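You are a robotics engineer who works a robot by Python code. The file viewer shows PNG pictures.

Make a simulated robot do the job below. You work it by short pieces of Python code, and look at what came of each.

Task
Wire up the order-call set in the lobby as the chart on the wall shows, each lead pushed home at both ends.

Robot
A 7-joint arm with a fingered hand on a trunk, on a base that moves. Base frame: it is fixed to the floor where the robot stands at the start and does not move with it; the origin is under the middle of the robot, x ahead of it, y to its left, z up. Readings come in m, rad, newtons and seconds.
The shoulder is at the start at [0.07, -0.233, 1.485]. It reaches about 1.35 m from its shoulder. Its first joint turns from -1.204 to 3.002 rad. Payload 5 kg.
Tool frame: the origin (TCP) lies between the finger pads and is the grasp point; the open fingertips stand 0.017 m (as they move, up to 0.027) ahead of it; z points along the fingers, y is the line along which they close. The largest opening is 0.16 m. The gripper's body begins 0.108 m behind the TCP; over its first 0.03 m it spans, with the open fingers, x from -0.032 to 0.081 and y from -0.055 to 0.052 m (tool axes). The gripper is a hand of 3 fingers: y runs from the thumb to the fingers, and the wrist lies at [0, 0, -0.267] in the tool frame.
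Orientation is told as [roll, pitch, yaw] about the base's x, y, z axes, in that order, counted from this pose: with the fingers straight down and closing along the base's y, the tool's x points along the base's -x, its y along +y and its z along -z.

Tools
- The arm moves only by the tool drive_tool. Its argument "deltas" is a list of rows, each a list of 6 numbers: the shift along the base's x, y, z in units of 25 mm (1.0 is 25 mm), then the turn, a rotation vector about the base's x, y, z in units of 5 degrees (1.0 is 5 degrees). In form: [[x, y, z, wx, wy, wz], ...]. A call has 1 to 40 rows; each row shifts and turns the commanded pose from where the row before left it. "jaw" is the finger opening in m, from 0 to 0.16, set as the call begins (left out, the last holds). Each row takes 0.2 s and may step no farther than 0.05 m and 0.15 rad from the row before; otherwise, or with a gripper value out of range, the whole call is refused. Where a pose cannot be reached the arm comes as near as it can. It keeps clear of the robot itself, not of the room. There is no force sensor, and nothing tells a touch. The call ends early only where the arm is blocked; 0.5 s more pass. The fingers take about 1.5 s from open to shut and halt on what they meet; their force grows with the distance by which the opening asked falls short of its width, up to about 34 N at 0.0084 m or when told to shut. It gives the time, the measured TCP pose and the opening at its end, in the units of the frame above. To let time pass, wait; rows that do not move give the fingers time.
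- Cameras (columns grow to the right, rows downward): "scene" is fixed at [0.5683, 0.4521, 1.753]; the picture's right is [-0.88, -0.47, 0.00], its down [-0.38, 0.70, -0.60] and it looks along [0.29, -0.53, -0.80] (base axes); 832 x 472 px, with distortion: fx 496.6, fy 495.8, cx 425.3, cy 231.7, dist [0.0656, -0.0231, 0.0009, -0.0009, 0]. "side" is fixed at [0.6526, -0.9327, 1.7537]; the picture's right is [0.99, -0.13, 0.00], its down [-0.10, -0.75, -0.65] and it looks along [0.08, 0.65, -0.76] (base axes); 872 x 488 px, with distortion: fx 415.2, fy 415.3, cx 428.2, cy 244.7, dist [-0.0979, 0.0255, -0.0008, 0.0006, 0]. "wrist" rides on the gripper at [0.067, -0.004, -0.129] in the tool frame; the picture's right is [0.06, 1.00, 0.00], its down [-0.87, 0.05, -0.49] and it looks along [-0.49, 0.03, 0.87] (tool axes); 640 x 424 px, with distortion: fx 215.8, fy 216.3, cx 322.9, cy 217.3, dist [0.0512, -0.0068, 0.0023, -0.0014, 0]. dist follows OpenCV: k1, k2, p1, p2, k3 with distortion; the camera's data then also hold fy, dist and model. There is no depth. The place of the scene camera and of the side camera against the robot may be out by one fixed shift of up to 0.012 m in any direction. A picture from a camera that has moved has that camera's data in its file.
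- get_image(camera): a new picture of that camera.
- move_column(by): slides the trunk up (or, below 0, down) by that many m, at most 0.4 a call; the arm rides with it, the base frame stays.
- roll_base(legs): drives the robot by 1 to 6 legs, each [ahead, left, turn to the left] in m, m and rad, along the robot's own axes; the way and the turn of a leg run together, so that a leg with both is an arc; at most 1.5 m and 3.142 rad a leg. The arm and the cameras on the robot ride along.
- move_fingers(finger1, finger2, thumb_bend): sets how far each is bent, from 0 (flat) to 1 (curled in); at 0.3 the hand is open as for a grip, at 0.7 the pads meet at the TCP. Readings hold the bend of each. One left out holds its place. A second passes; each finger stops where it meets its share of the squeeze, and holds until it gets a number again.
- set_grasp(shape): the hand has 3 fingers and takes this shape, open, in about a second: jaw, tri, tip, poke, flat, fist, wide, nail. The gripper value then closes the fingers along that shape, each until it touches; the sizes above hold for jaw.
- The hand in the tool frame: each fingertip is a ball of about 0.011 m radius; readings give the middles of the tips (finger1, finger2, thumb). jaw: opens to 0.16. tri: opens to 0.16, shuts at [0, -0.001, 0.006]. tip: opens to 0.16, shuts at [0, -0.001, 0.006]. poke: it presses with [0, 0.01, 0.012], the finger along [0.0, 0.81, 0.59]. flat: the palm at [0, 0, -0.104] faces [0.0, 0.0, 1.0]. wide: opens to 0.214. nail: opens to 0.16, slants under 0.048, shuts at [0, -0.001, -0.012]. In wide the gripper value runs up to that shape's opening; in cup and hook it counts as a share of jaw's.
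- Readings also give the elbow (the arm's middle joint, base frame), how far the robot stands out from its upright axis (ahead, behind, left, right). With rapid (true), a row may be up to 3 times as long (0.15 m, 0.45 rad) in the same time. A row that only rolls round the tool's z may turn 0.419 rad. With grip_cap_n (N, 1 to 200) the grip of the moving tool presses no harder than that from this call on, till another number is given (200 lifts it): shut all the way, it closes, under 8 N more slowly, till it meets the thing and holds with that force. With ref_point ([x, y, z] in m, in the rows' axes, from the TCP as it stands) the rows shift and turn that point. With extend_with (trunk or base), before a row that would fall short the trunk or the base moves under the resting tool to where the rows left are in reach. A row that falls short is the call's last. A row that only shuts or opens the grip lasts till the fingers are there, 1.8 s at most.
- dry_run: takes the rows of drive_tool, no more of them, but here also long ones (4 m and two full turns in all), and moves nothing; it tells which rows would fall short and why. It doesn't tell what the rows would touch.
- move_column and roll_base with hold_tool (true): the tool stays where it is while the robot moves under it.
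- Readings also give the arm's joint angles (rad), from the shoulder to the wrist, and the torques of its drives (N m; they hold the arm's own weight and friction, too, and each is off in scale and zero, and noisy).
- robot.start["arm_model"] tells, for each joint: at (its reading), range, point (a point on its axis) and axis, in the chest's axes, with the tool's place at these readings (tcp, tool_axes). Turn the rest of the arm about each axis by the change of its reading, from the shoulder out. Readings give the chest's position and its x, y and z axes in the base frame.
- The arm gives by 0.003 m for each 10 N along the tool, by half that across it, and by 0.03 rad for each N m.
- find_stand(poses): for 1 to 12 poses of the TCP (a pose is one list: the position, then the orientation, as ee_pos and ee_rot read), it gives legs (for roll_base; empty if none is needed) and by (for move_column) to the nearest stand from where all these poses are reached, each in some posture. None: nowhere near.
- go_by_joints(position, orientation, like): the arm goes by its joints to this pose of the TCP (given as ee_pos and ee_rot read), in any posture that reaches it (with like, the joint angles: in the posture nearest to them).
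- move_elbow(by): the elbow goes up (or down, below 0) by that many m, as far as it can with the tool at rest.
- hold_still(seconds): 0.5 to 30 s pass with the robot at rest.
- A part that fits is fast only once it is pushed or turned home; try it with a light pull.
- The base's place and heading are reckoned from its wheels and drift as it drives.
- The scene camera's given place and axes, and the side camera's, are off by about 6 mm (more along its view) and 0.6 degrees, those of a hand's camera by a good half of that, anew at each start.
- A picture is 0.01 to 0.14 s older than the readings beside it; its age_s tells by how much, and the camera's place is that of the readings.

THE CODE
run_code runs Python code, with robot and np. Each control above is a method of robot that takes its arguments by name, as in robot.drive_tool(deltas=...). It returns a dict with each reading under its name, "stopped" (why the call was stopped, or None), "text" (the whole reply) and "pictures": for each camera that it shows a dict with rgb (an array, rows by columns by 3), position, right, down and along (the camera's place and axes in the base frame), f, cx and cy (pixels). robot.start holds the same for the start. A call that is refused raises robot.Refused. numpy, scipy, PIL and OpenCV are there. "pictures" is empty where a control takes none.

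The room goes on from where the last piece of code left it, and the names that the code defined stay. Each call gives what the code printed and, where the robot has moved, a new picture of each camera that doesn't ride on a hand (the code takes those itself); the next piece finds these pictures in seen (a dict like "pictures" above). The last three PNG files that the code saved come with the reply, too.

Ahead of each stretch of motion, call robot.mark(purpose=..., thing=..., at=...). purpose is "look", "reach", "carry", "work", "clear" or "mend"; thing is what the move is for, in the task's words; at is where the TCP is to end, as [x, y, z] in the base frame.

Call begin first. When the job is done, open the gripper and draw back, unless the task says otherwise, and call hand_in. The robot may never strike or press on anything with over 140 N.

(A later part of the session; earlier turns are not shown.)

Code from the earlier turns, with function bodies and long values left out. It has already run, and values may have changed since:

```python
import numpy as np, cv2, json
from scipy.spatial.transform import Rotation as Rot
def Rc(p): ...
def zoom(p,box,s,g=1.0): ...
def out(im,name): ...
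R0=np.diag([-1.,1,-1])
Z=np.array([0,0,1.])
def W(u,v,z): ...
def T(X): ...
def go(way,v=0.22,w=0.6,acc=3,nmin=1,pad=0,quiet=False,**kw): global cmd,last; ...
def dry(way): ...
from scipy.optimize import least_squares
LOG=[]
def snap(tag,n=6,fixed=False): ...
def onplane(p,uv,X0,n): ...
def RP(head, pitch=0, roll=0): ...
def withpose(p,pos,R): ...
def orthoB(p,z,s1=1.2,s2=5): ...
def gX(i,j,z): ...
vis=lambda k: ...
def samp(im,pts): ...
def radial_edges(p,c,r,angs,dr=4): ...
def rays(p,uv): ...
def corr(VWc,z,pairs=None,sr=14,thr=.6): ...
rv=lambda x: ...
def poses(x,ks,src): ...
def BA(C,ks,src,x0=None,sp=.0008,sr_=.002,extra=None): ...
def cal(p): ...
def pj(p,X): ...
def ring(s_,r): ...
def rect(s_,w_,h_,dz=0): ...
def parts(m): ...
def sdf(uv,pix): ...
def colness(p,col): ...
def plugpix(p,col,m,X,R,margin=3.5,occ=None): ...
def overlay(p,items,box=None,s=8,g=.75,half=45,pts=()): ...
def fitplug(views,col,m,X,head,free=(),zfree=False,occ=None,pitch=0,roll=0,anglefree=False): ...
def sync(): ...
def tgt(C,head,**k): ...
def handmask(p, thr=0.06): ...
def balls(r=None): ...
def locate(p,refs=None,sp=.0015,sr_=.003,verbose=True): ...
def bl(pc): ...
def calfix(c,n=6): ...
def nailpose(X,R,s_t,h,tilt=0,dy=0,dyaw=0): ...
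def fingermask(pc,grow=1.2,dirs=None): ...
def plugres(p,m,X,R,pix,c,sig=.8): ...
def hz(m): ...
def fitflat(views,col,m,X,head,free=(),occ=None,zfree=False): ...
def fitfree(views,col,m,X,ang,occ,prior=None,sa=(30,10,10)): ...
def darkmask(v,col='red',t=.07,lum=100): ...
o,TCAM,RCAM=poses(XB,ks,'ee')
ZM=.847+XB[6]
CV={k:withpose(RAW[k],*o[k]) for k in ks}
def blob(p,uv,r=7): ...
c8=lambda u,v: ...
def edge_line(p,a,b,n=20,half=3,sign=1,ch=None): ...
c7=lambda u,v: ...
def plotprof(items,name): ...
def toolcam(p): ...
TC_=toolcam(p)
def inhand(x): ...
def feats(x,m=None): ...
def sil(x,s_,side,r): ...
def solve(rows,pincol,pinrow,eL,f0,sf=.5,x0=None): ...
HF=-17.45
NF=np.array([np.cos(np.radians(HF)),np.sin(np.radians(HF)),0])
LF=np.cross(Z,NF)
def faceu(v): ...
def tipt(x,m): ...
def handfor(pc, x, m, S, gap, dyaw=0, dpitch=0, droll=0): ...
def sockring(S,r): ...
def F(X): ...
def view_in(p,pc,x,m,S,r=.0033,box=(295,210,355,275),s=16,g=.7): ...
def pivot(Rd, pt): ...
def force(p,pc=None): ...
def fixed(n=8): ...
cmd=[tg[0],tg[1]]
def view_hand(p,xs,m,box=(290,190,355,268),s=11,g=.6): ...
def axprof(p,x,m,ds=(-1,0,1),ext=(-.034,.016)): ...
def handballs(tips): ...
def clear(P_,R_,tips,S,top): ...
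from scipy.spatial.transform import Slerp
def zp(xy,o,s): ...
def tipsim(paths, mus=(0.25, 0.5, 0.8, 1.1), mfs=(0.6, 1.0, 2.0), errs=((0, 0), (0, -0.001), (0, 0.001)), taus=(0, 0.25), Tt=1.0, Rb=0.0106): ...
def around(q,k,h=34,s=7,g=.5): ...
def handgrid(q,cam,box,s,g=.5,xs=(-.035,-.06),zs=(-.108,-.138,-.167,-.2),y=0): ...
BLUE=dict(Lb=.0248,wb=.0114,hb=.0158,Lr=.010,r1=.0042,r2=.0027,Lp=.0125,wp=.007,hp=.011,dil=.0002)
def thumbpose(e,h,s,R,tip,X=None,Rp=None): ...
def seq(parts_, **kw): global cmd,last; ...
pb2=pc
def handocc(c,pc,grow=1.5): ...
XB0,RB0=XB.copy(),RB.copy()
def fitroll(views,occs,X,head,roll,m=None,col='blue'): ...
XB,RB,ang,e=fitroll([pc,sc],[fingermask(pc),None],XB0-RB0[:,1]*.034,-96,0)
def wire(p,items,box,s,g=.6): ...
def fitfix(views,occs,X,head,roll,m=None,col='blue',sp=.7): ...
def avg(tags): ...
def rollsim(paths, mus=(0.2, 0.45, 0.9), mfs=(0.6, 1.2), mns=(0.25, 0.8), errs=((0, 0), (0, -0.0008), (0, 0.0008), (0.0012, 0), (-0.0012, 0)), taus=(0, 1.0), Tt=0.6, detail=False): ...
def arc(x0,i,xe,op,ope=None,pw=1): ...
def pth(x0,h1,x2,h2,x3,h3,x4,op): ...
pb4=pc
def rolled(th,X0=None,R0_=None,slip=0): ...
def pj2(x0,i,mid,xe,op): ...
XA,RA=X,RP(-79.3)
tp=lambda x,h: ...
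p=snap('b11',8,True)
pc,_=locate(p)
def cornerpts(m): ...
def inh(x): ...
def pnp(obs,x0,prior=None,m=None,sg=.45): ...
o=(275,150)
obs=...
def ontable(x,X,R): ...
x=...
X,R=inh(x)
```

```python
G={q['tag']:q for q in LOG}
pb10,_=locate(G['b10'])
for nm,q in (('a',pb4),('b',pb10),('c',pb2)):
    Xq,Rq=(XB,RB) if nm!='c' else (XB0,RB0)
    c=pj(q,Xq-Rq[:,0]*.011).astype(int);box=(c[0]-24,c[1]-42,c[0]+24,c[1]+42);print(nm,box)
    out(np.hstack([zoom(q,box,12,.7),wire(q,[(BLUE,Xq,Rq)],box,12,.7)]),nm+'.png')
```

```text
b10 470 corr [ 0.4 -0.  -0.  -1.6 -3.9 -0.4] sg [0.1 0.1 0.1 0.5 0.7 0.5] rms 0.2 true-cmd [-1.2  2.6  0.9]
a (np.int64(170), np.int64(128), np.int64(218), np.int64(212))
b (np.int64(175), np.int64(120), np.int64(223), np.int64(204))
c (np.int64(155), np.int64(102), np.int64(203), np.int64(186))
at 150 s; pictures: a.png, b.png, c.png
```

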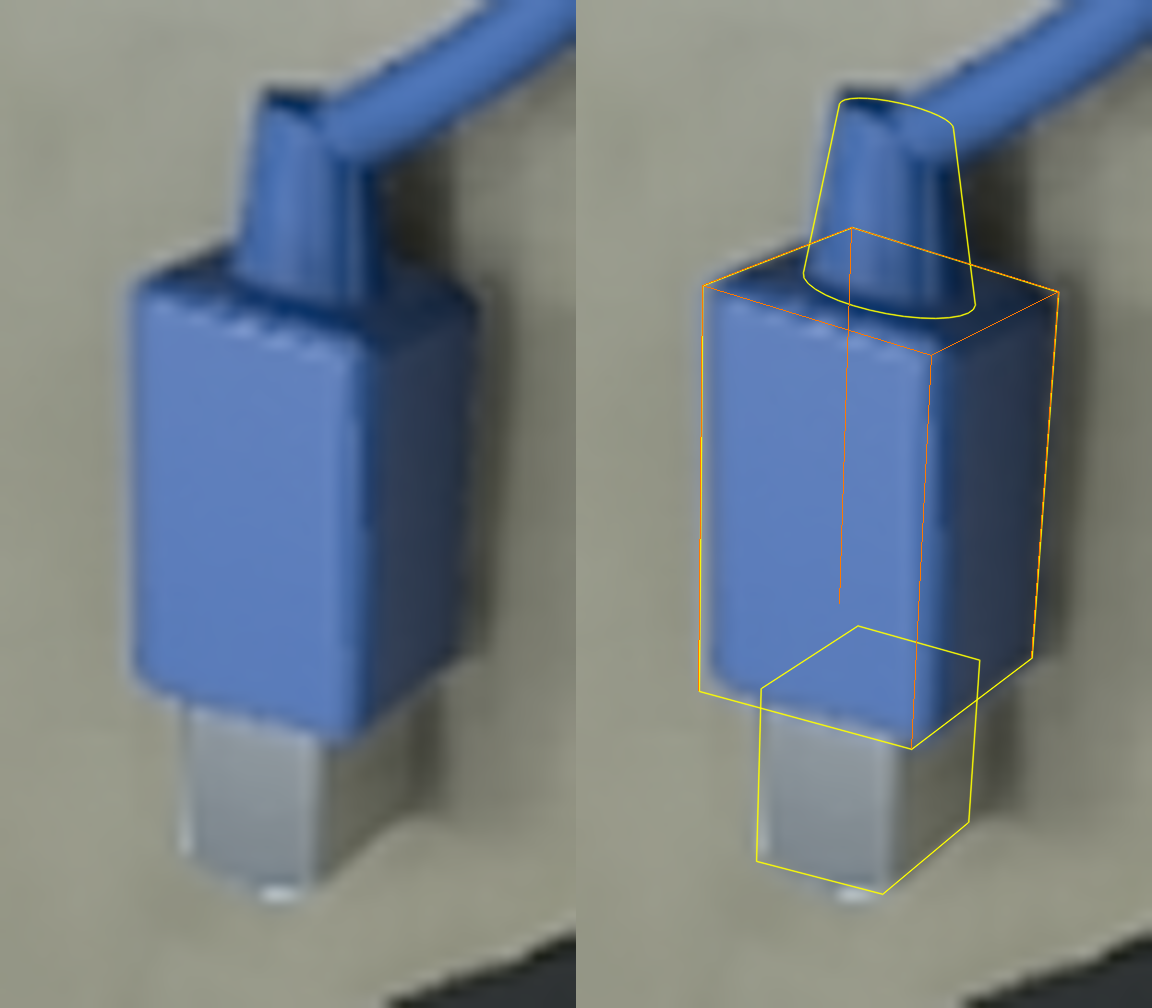

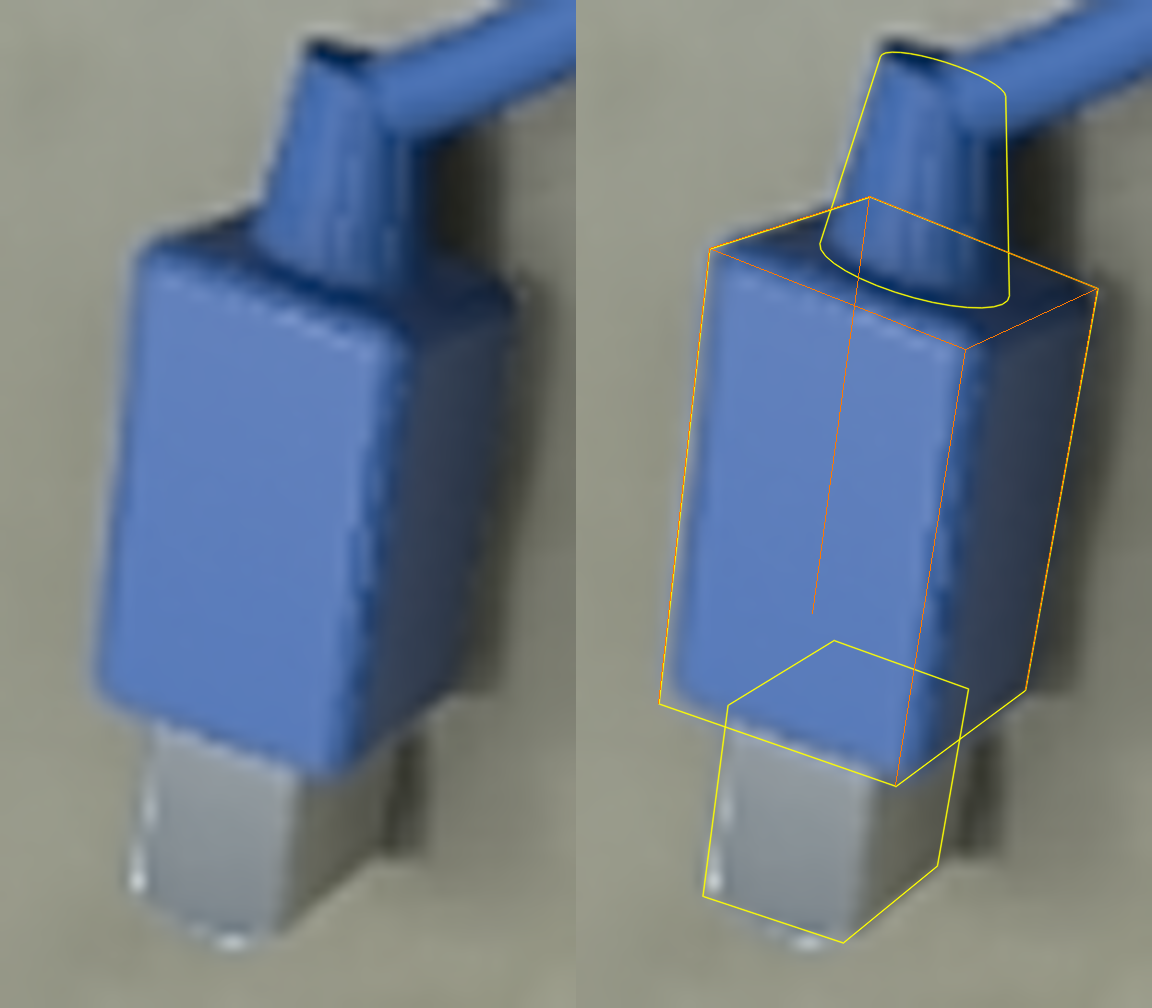

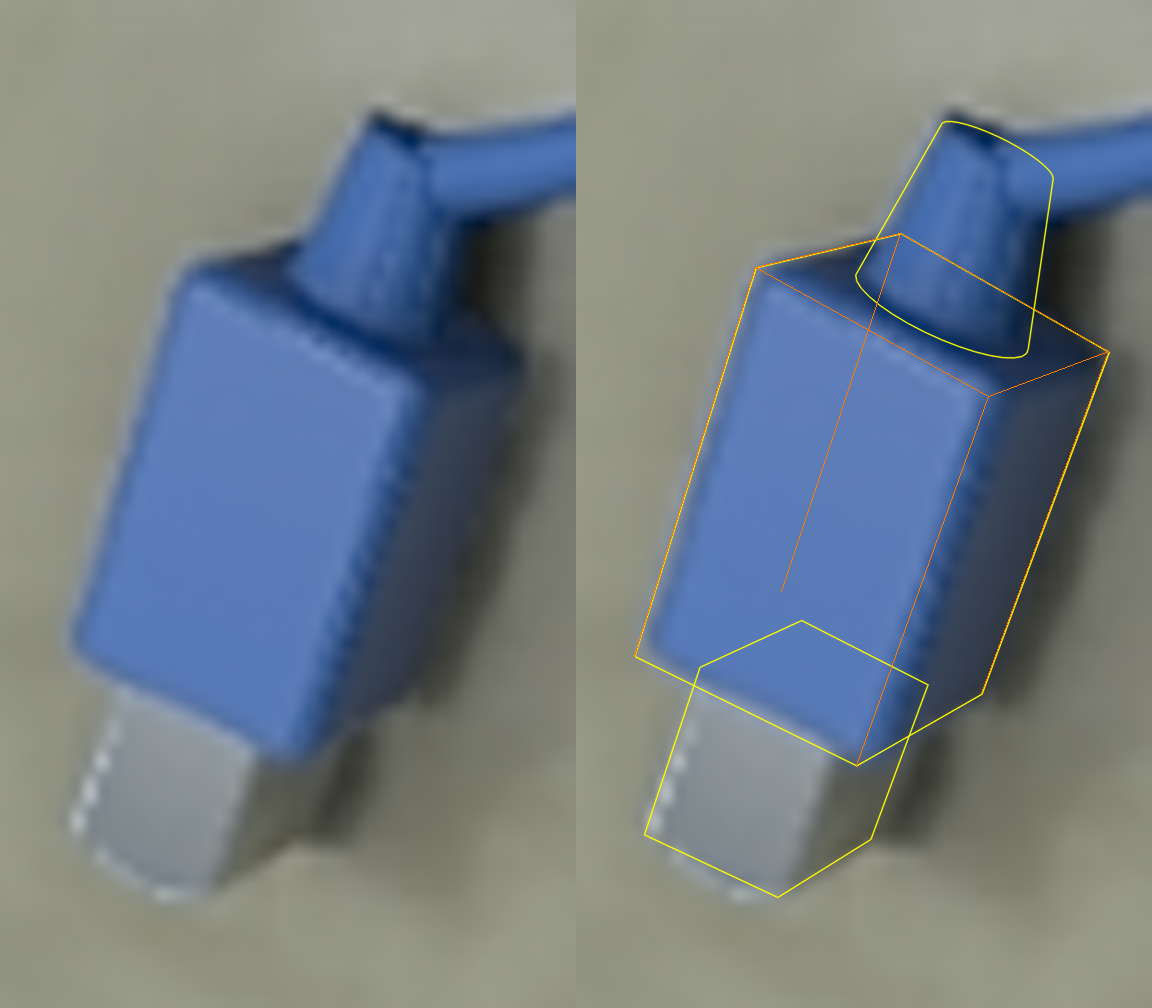

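```python
BLUE.update(wb=.0118,hb=.0150,wp=.0075,hp=.0112,Lp=.012)
go([tuple(cmd)],acc=1,jaw=0.,grip_cap_n=20,pad=2,quiet=True)
q=snap('b12',4)
robot.mark(purpose='carry',thing='blue lead to keypad SCREEN',at=[float(a) for a in W(.85,.26,.895)])
go([(cmd[0]+Z*.022,cmd[1])],v=.04,acc=2)
p=snap('b13',8,True);pc,_=locate(p)
out(np.hstack([zoom(q,(290,160,360,255),8,.55),zoom(p,(290,160,360,255),8,.55)]),'a.png')
out(zoom(p['side'],(412,162,452,202),22,.5),'c.png')
```

```text
t 155.7 stop None pos [0.7891 0.05   0.8912] uvz [0.7365 0.2875 0.8912] rot [ -0.23   0.29 -74.94] 
  err mm(uvz) [-0.9  2.1  0.8] deg [ 0.22  0.3  -0.14] gap 0.0065 bend [0.69, 0.68, 0.69] 
  tips [[0.0145, 0.0136, 0.0061], [-0.0151, 0.0145, 0.0064], [-0.0003, -0.015, 0.0043]] 
  q [1.562, 0.696, -2.101, 1.92, -1.063, -0.185, 2.484] tau [47.93, -0.23, 12.06, 1.2, -0.25, -0.13, -0.28]
b13 598 corr [-0.4  0.5 -0.7 -1.5 -4.2  0.1] sg [0.1 0.1 0.1 0.4 0.5 0.4] rms 0.18 true-cmd [-0.6  2.7  0.2]
at 156 s; pictures: scene, side, a.png, c.png
```

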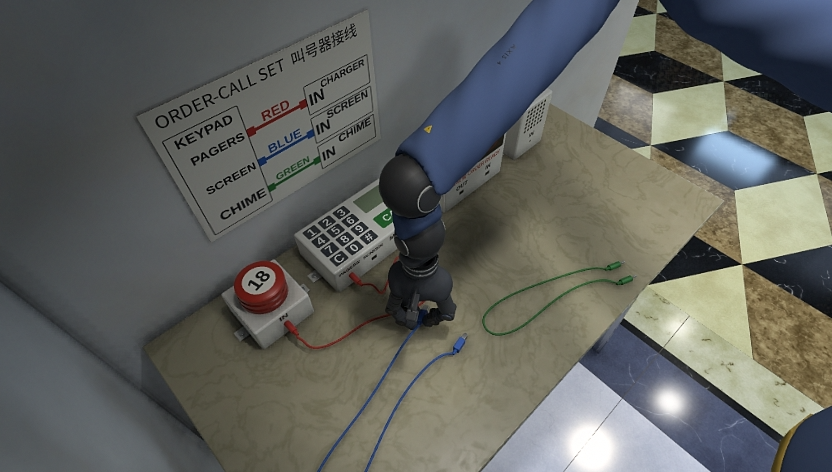

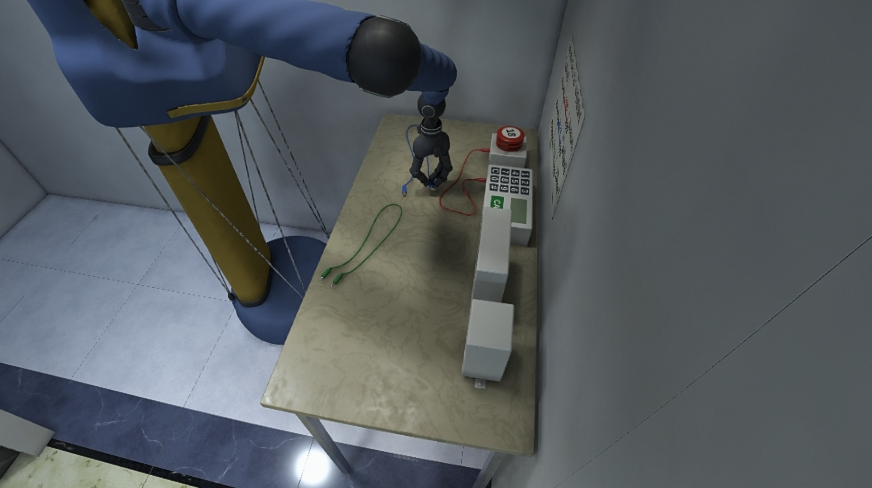

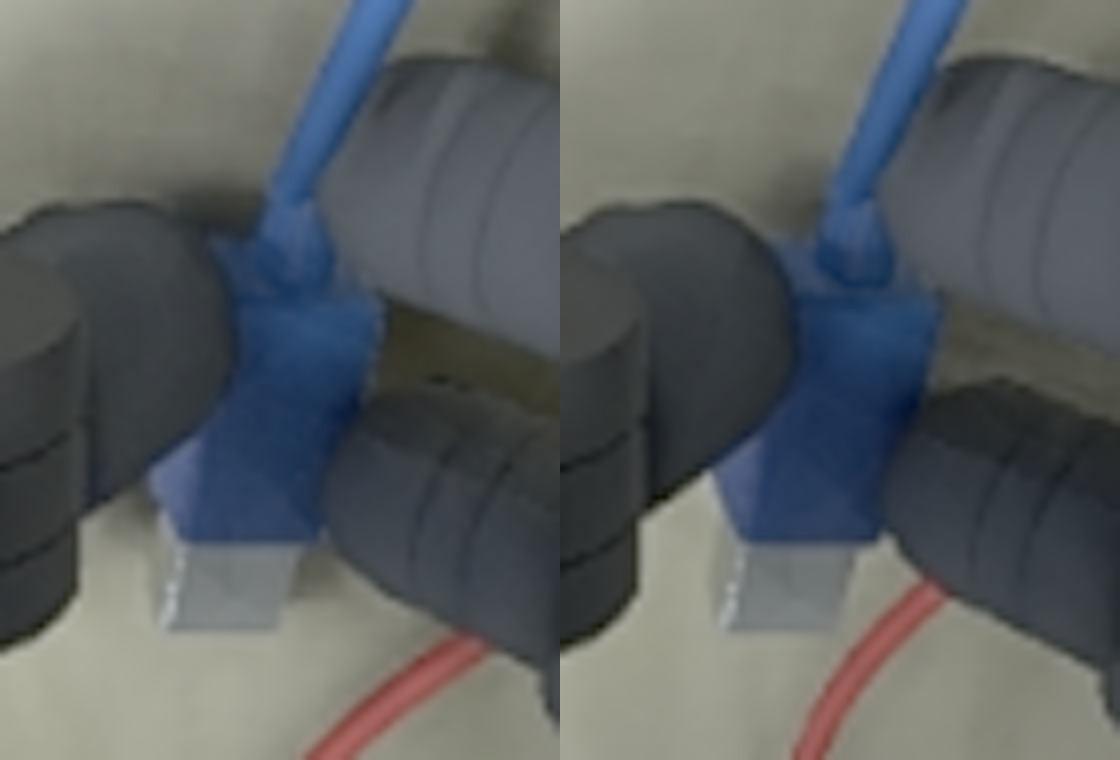

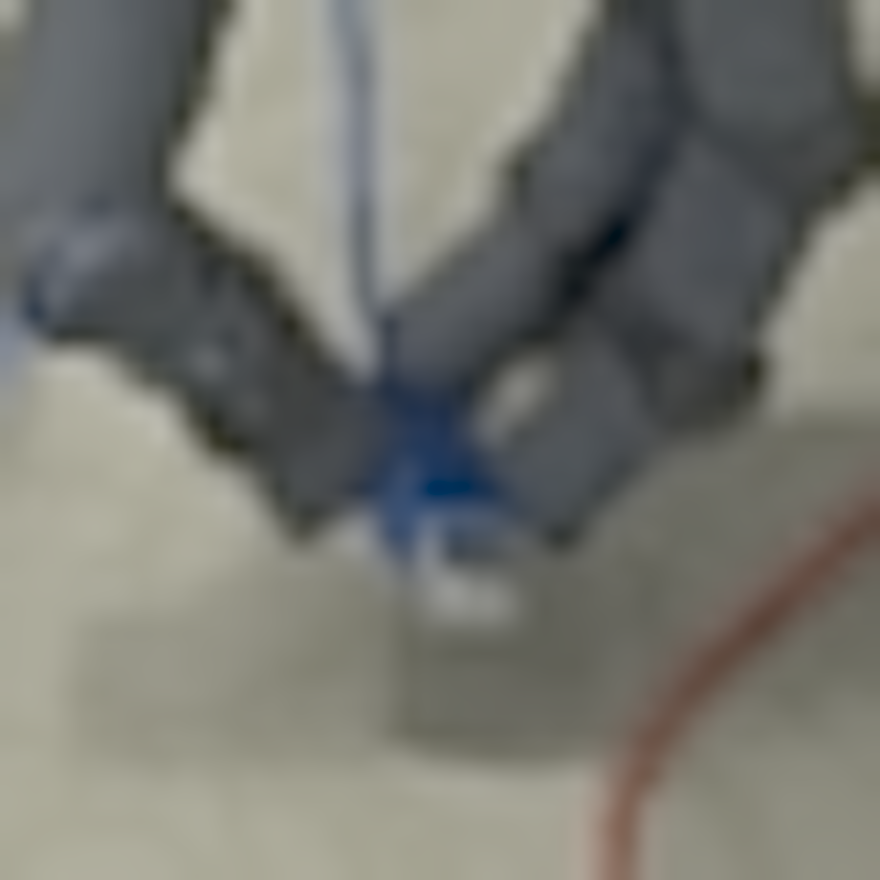

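```python
pb12,_=locate(G_:=[q for q in LOG if q['tag']=='b12'][-1])
def edgefit(p,x0,edges,prior,m=None,half=1.6,show_=None):
    # edges: (cornerA,cornerB,t0,t1,channel weights); the strongest gradient near each model edge
    m=m or BLUE;D=cornerpts(m);D.update({'b'+k[1]:D[k]*[0,1,1] for k in list(D) if k[0]=='t'});x=np.array(x0,float)
    for it in range(3):
        X,R=inh(x);O=[]
        for a,b,t0,t1 in edges:
            A,B=pj(TC_,X+R@D[a]),pj(TC_,X+R@D[b]);L=np.linalg.norm(B-A);n=np.array([-(B-A)[1],(B-A)[0]])/L
            ts=np.linspace(t0,t1,max(3,int(L*(t1-t0)/1.5)));ds=np.arange(-half-.5,half+.51,.1)
            for t in ts:
                pr=np.mean([samp(p['f32'],A+(B-A)*(t+dt/L)+ds[:,None]*n) for dt in(-.7,0,.7)],0)
                g=np.linalg.norm(pr[10:]-pr[:-10],axis=1);w_=np.clip(g-.6*g.max(),0,None)
                O.append((a,b,A+(B-A)*t+n*(w_@ds[5:-5])/w_.sum()))
        def f(x):
            X,R=inh(x);r=[]
            for a,b,uv in O:
                A,B=pj(TC_,X+R@D[a]),pj(TC_,X+R@D[b]);n=np.array([-(B-A)[1],(B-A)[0]]);r.append((uv-A)@n/np.linalg.norm(n)/.35)
            return np.r_[r,prior(x,X,R)]
        r=least_squares(f,x,loss='soft_l1');x=r.x
    rs={}
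    for (a,b,uv),v in zip(O,r.fun): rs.setdefault(a+b,[]).append(v*.35)
    print(x.round(1),'sg',np.sqrt(np.diag(np.linalg.inv(r.jac.T@r.jac))).round(1),{k:float(np.mean(v).round(2)) for k,v in rs.items()})
    return x,[o[2] for o in O]
def ontab(q):
    def f(x,X,R):
        D=cornerpts(BLUE);return [((q['ee']+q['R']@(X+R@D[k]))[2]-ZM-.0002)/.0005 for k in('rO','fO')]
    return f
E=[('fQ','fP',.12,.85),('rQ','rP',.2,.85),('rP','fP',.08,.35),('fQ','rQ',.08,.35),('bP','tP',.4,.9),('tQ','tP',.15,.85),('fL','fQ',.15,.85),('bL','tL',.45,.9)]
xb,pts_=edgefit(p,[21.6,-2.6,12.6,-9.6,0,72],E,ontab(pb12))
box=(298,172,348,246);im=wire(withpose(p,TCAM,RCAM),[(BLUE,)+inh(xb)],box,12,.55)
for uv in pts_: cv2.circle(im,tuple(int(a) for a in (uv-box[:2]+.5)*12),2,(0,255,255),-1)
out(np.hstack([im,zoom(p,box,12,.55)]),'a.png')
X,R=inh(xb);sdc=withpose(p['side'],CV['side']['position'],Rc(CV['side']))
out(overlay(sdc,[(BLUE,pc['ee']+pc['R']@X,pc['R']@R)],half=16,s=28,g=.55,pts=bl(pc)),'b.png')
```

```text
b12 455 corr [ 0.4 -0.  -0.1 -1.4 -4.   0.2] sg [0.1 0.1 0.1 0.5 0.7 0.5] rms 0.2 true-cmd [-0.9  2.8  1. ]
[21.4 -2.1 11.9 -7.4 -0.  71.5] sg [0.2 0.1 0.3 0.4 0.6 1.3] {'fQfP': 0.27, 'rQrP': -0.18, 'rPfP': 0.05, 'fQrQ': -0.06, 'bPtP': 0.12, 'tQtP': -0.19, 'fLfQ': -0.0, 'bLtL': -0.03}
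at 156 s; pictures: a.png, b.png
```

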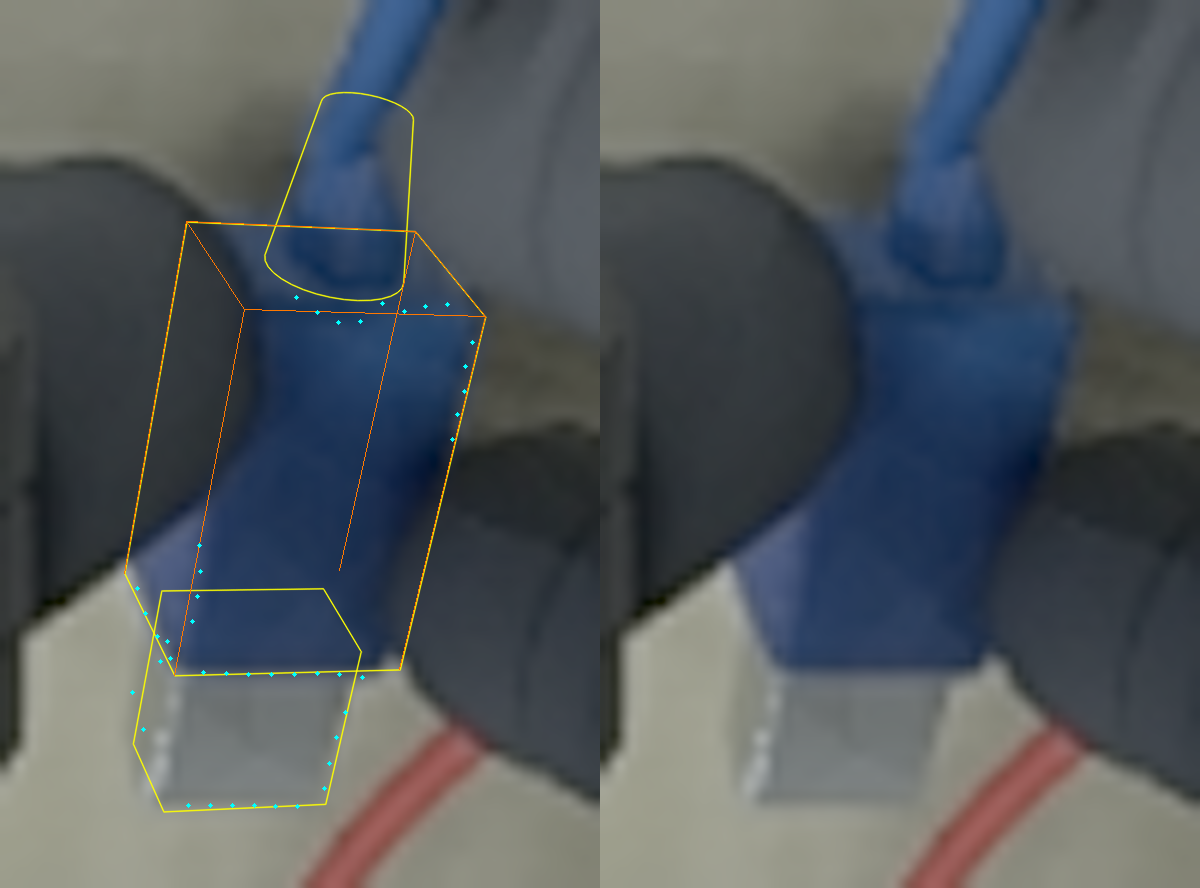

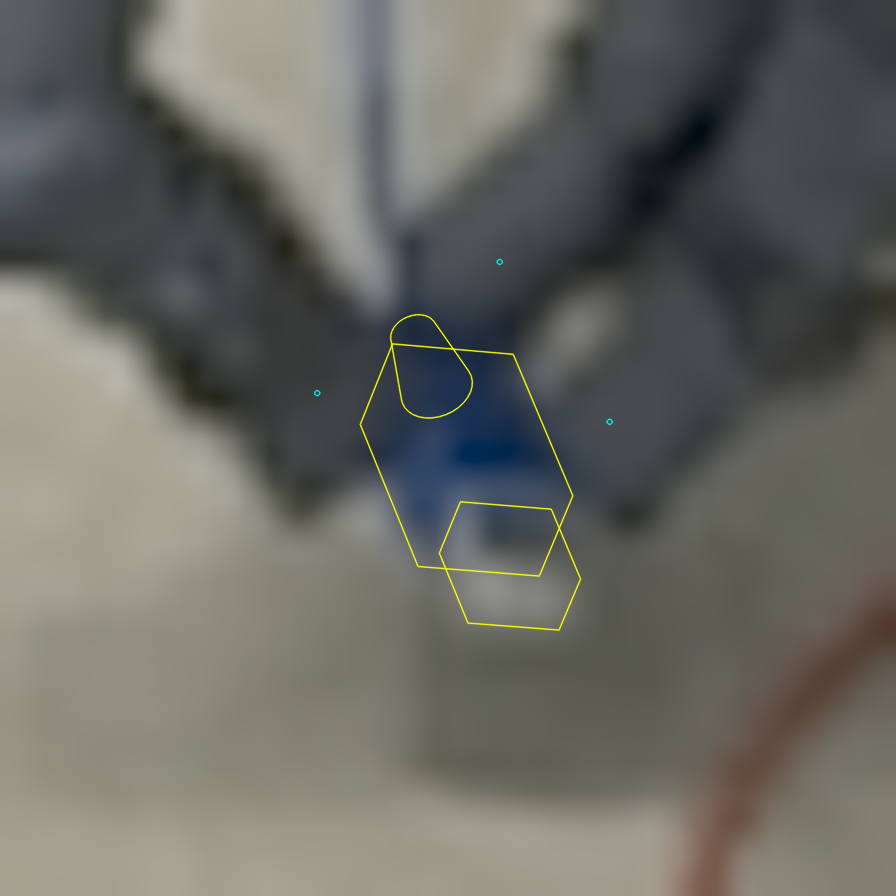

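```python
xb=np.array([21.4,-2.3,11.9,-8.2,0,72.5])
Sk=W(.9096,.2601,.885)
def tipb(x,m=None): X,R=inh(x);return X+R[:,0]*(m or BLUE)['Lp']
def handfor2(pc,x,S,gap,dyaw=0,dpitch=0,roll=90,m=None):
    X,R=inh(x);Rw=RP(HF+dyaw,dpitch,roll)@R.T
    dR=pc['cmd'][1]@pc['R'].T;dP=pc['cmd'][0]-pc['ee']
    return (S-NF*gap-Rw@tipb(x,m)+dP,dR@Rw)
def sockrect(S,w=.013,h=.009): return [S+LF*a*w/2+Z*b*h/2 for a,b in((-1,-1),(-1,1),(1,1),(1,-1))]
def viewb(p,pc,x,S,box=(285,185,355,275),s=11,g=.6):
    X,R=inh(x);Xw=pc['ee']+pc['R']@X;Rw=pc['R']@R
    e=Rot.from_matrix(RP(HF).T@Rw).as_euler('ZYX',degrees=True)
    print('tip - socket (n,l,z) mm',(F(Xw+Rw[:,0]*BLUE['Lp']-S)*1000).round(2),'yaw,pitch down,roll',e.round(1))
    im=overlay(pc,[(BLUE,Xw,Rw)],box=box,s=s,g=g,pts=sockrect(S));out(np.hstack([im,zoom(p,box,s,g)]),'a.png')
tg=handfor2(pc,xb,Sk,.012,dyaw=1,dpitch=1,roll=89)
sl=Slerp([0,1],Rot.from_matrix([cmd[1],tg[1]]))
way=[(W(.775,.28,.912),sl(.4).as_matrix()),(W(.825,.262,.908),sl(.85).as_matrix()),tg]
print(T(tg[0]),dry(way+[(tg[0]+NF*.032,tg[1])]))
robot.mark(purpose='carry',thing='blue lead to keypad SCREEN',at=[float(a) for a in tg[0]])
go(way,v=.08,w=.45,acc=4)
p=snap('b14',8,True);pc,_=locate(p)
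viewb(p,pc,xb,Sk);out(zoom(p,(0,0,640,424),2,.7),'b.png')
```

```text
[0.8654 0.2528 0.8954] every row is in reach
fingertips at the last pose, as now bent (base frame): [[0.919, -0.013, 0.893], [0.949, -0.016, 0.895], [0.93, -0.042, 0.887]]
t 159.6 stop None pos [ 0.9011 -0.0177  0.8967] uvz [0.8638 0.2571 0.8967] rot [16.1  -2.81 -8.42] 
  err mm(uvz) [-1.6  4.3  1.3] deg [0.1  0.57 0.01] gap 0.0065 bend [0.69, 0.68, 0.69] 
  tips [[0.0145, 0.0136, 0.0061], [-0.0151, 0.0145, 0.0064], [-0.0003, -0.015, 0.0043]] 
  q [1.595, 0.846, -2.145, 1.714, -0.756, 0.049, 0.981] tau [48.66, 0.33, 13.1, -0.55, 0.85, -0.28, -0.25]
b14 461 corr [-0.6 -1.3 -0.2  0.2 -3.3  1. ] sg [0.1 0.1 0.1 0.5 0.6 0.3] rms 0.13 true-cmd [-0.8  3.3  1.1]
tip - socket (n,l,z) mm [-12.4    0.65   0.76] yaw,pitch down,roll [ 1.2 -0.7 88.9]
at 160 s; pictures: scene, side, a.png, b.png
```

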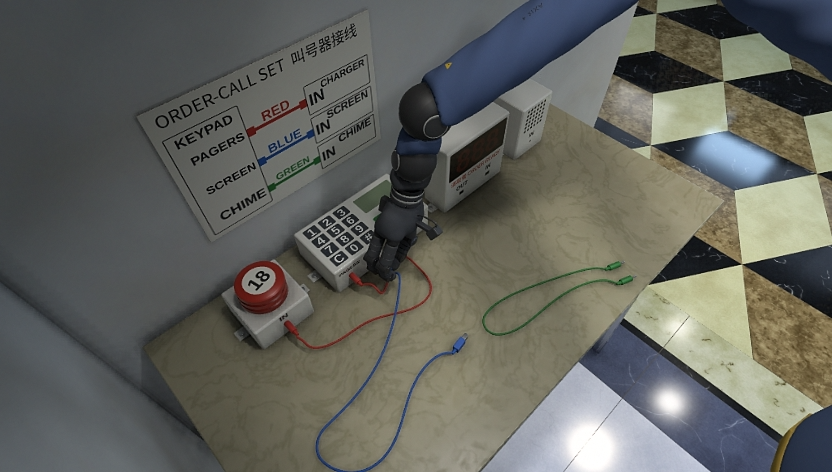

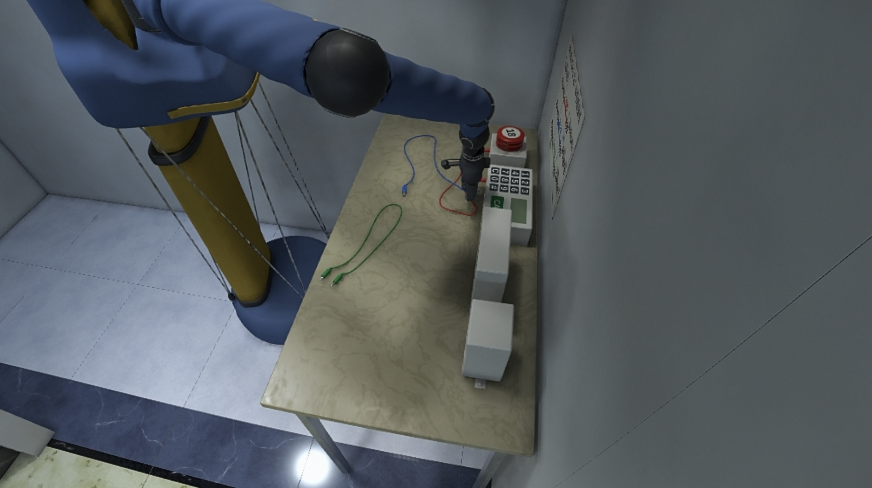

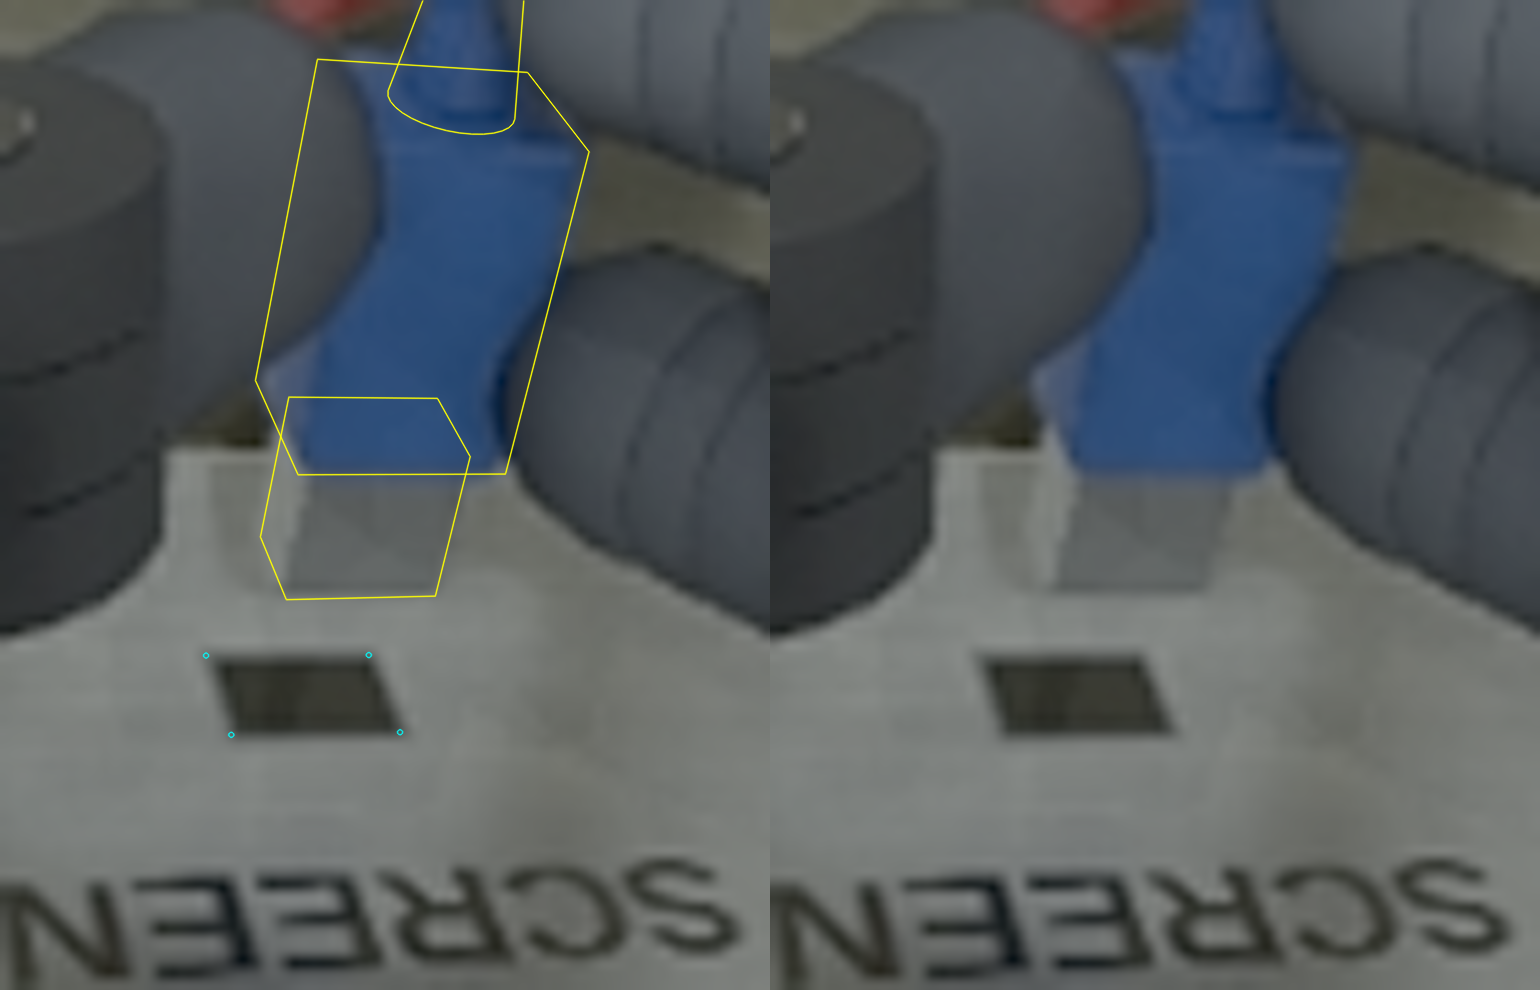

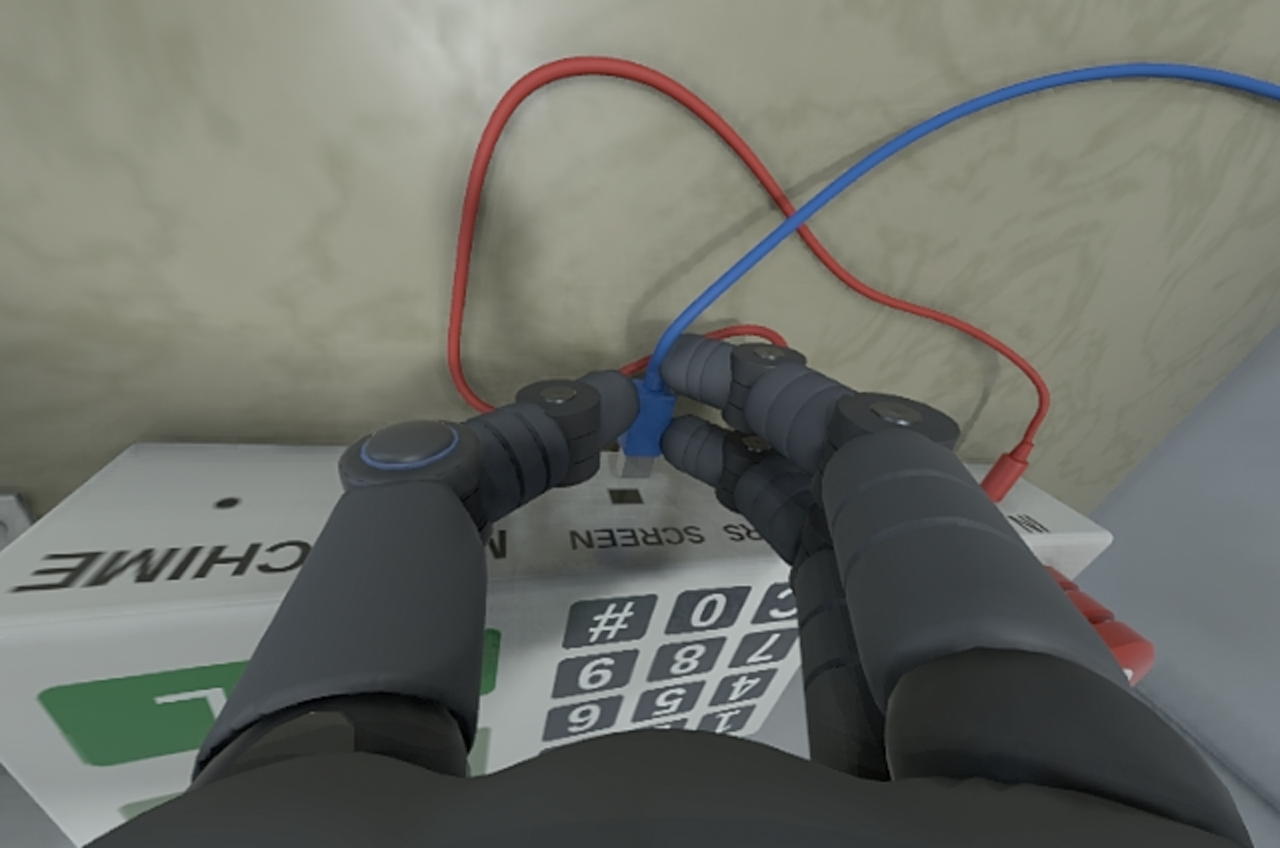

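```python
uv,n=blob(p,pj(pc,Sk),r=12);Sk=onplane(pc,uv,Sk,NF);print(T(Sk))
uvc,n=blob(p,(113.5,251),r=9);Skc=onplane(pc,uvc,Sk,NF);print('chime socket',T(Skc),n)
t1=handfor2(pc,xb,Sk,.004,dyaw=1,dpitch=1,roll=89.5)
robot.mark(purpose='work',thing='blue lead into keypad SCREEN',at=[float(a) for a in t1[0]+NF*.016])
seq([([t1],.02,1,0),([(t1[0]+NF*.011,t1[1])],.012,1,0)])
p=snap('b15',8,True);pc,_=locate(p)
viewb(p,pc,xb,Sk,box=(285,180,355,265))
```

```text
[0.9096 0.2608 0.884 ]
chime socket [0.9101 0.1362 0.8854] 47.77299276332941
t 161.5 stop None pos [ 0.918  -0.024   0.8959] uvz [0.8818 0.2562 0.8959] rot [16.79 -3.38 -8.82] 
  err mm(uvz) [-2.9  3.3  2.4] deg [ 0.2   0.37 -0.15] gap 0.0066 bend [0.69, 0.67, 0.69] 
  tips [[0.0145, 0.0136, 0.0061], [-0.0155, 0.0158, 0.0075], [0.0009, -0.0139, 0.005]] 
  q [1.583, 0.841, -2.136, 1.672, -0.744, 0.068, 0.96] tau [52.45, 0.69, 15.19, -5.77, 2.21, -1.9, -0.23]
b15 408 corr [ 0.2 -1.6 -1.  -0.5 -2.8 -0.8] sg [0.1 0.1 0.1 0.6 0.7 0.3] rms 0.14 true-cmd [-1.6  2.4  1.3]
tip - socket (n,l,z) mm [ 6.54 -1.27  0.33] yaw,pitch down,roll [ 0.7 -1.1 89.6]
at 170 s; pictures: scene, side, a.png
```

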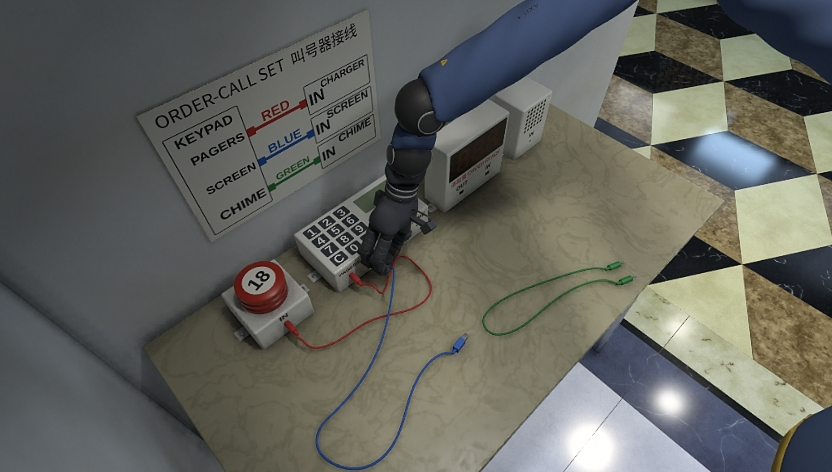

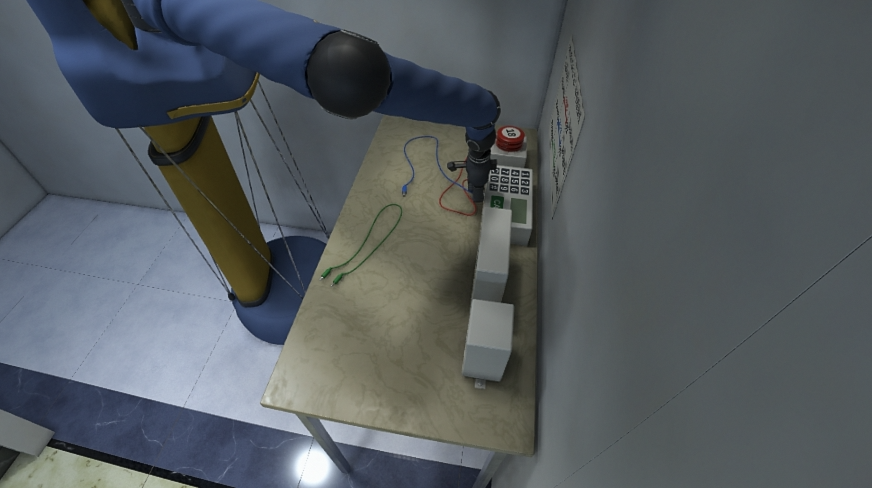

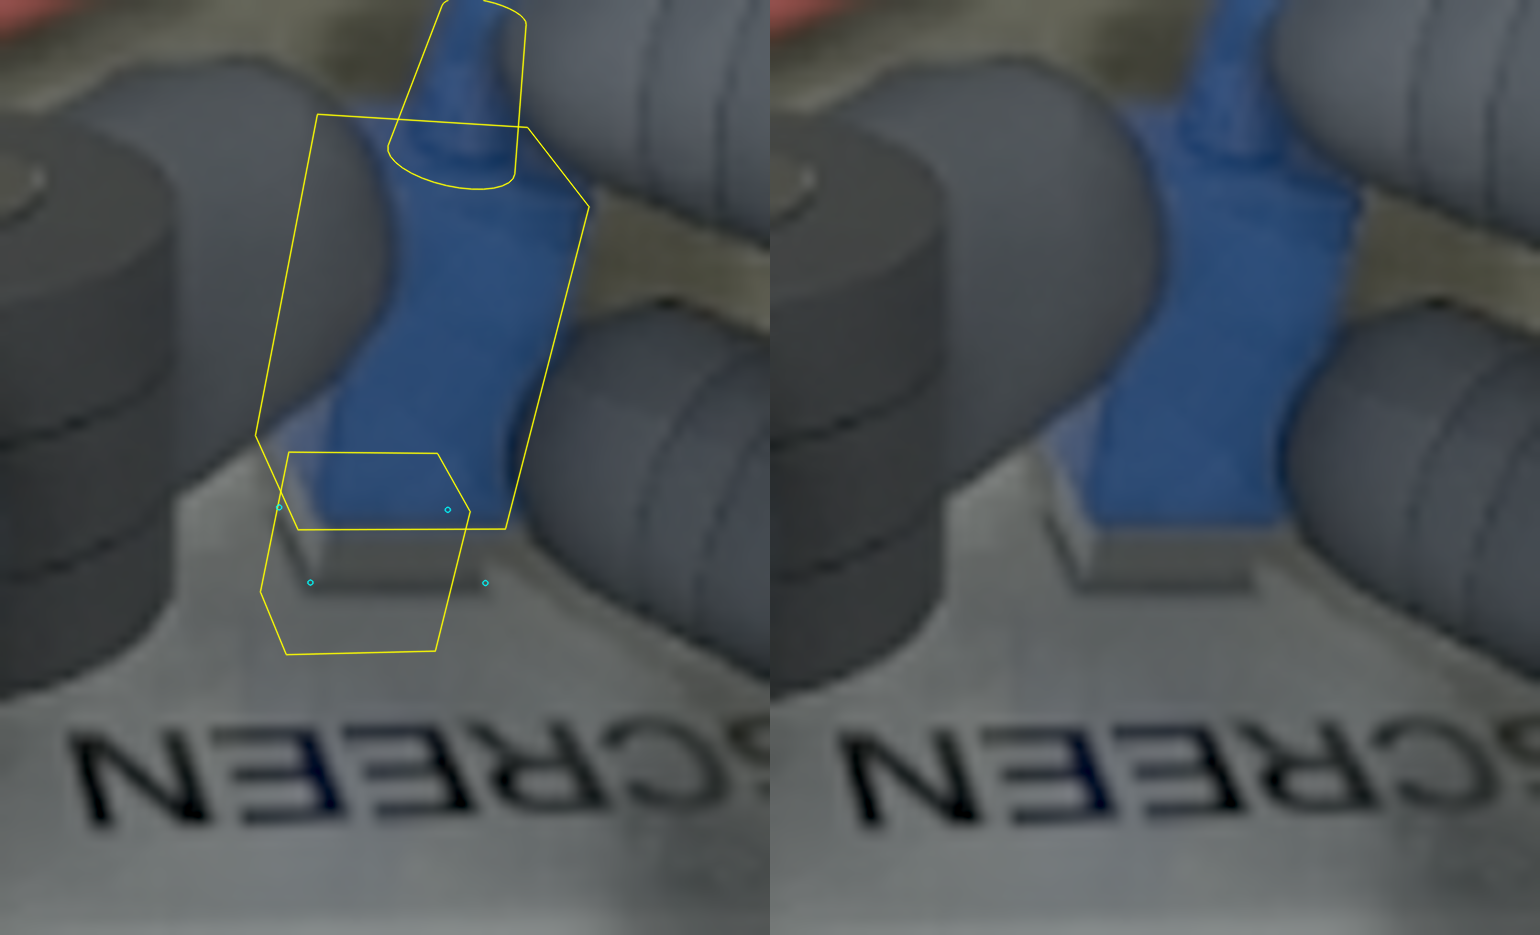

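```python
Sk=W(.9096,.2603,.885)
go([(cmd[0]+NF*.008+LF*.0009+Z*.0006,cmd[1])],v=.012,acc=1)
p=snap('b16',8,True);pc,_=locate(p)
viewb(p,pc,xb,Sk,box=(285,175,355,260))
out(overlay(pc,[(BLUE,Sk,RP(HF,0,90))],box=(285,175,355,260),s=11,g=.6),'b.png')
```

```text
t 174.4 stop None pos [ 0.9217 -0.0266  0.8959] uvz [0.8862 0.2549 0.8959] rot [16.67 -3.09 -8.77] 
  err mm(uvz) [-6.6  1.   1.8] deg [ 0.13  0.67 -0.1 ] gap 0.0073 bend [0.69, 0.67, 0.68] 
  tips [[0.0145, 0.0136, 0.0061], [-0.0155, 0.0158, 0.0075], [0.0002, -0.0141, 0.004]] 
  q [1.581, 0.834, -2.133, 1.655, -0.75, 0.084, 0.955] tau [56.44, 0.16, 17.63, -12.61, 4.38, -4.35, -0.3]
b16 406 corr [-1.   0.4 -0.6  1.3 -2.6  0.4] sg [0.1 0.1 0.2 0.6 0.7 0.3] rms 0.13 true-cmd [-7.   3.4  1.2]
tip - socket (n,l,z) mm [ 9.05 -0.51 -0.32] yaw,pitch down,roll [ 0.8 -0.8 89.5]
at 174 s; pictures: scene, side, a.png, b.png
```

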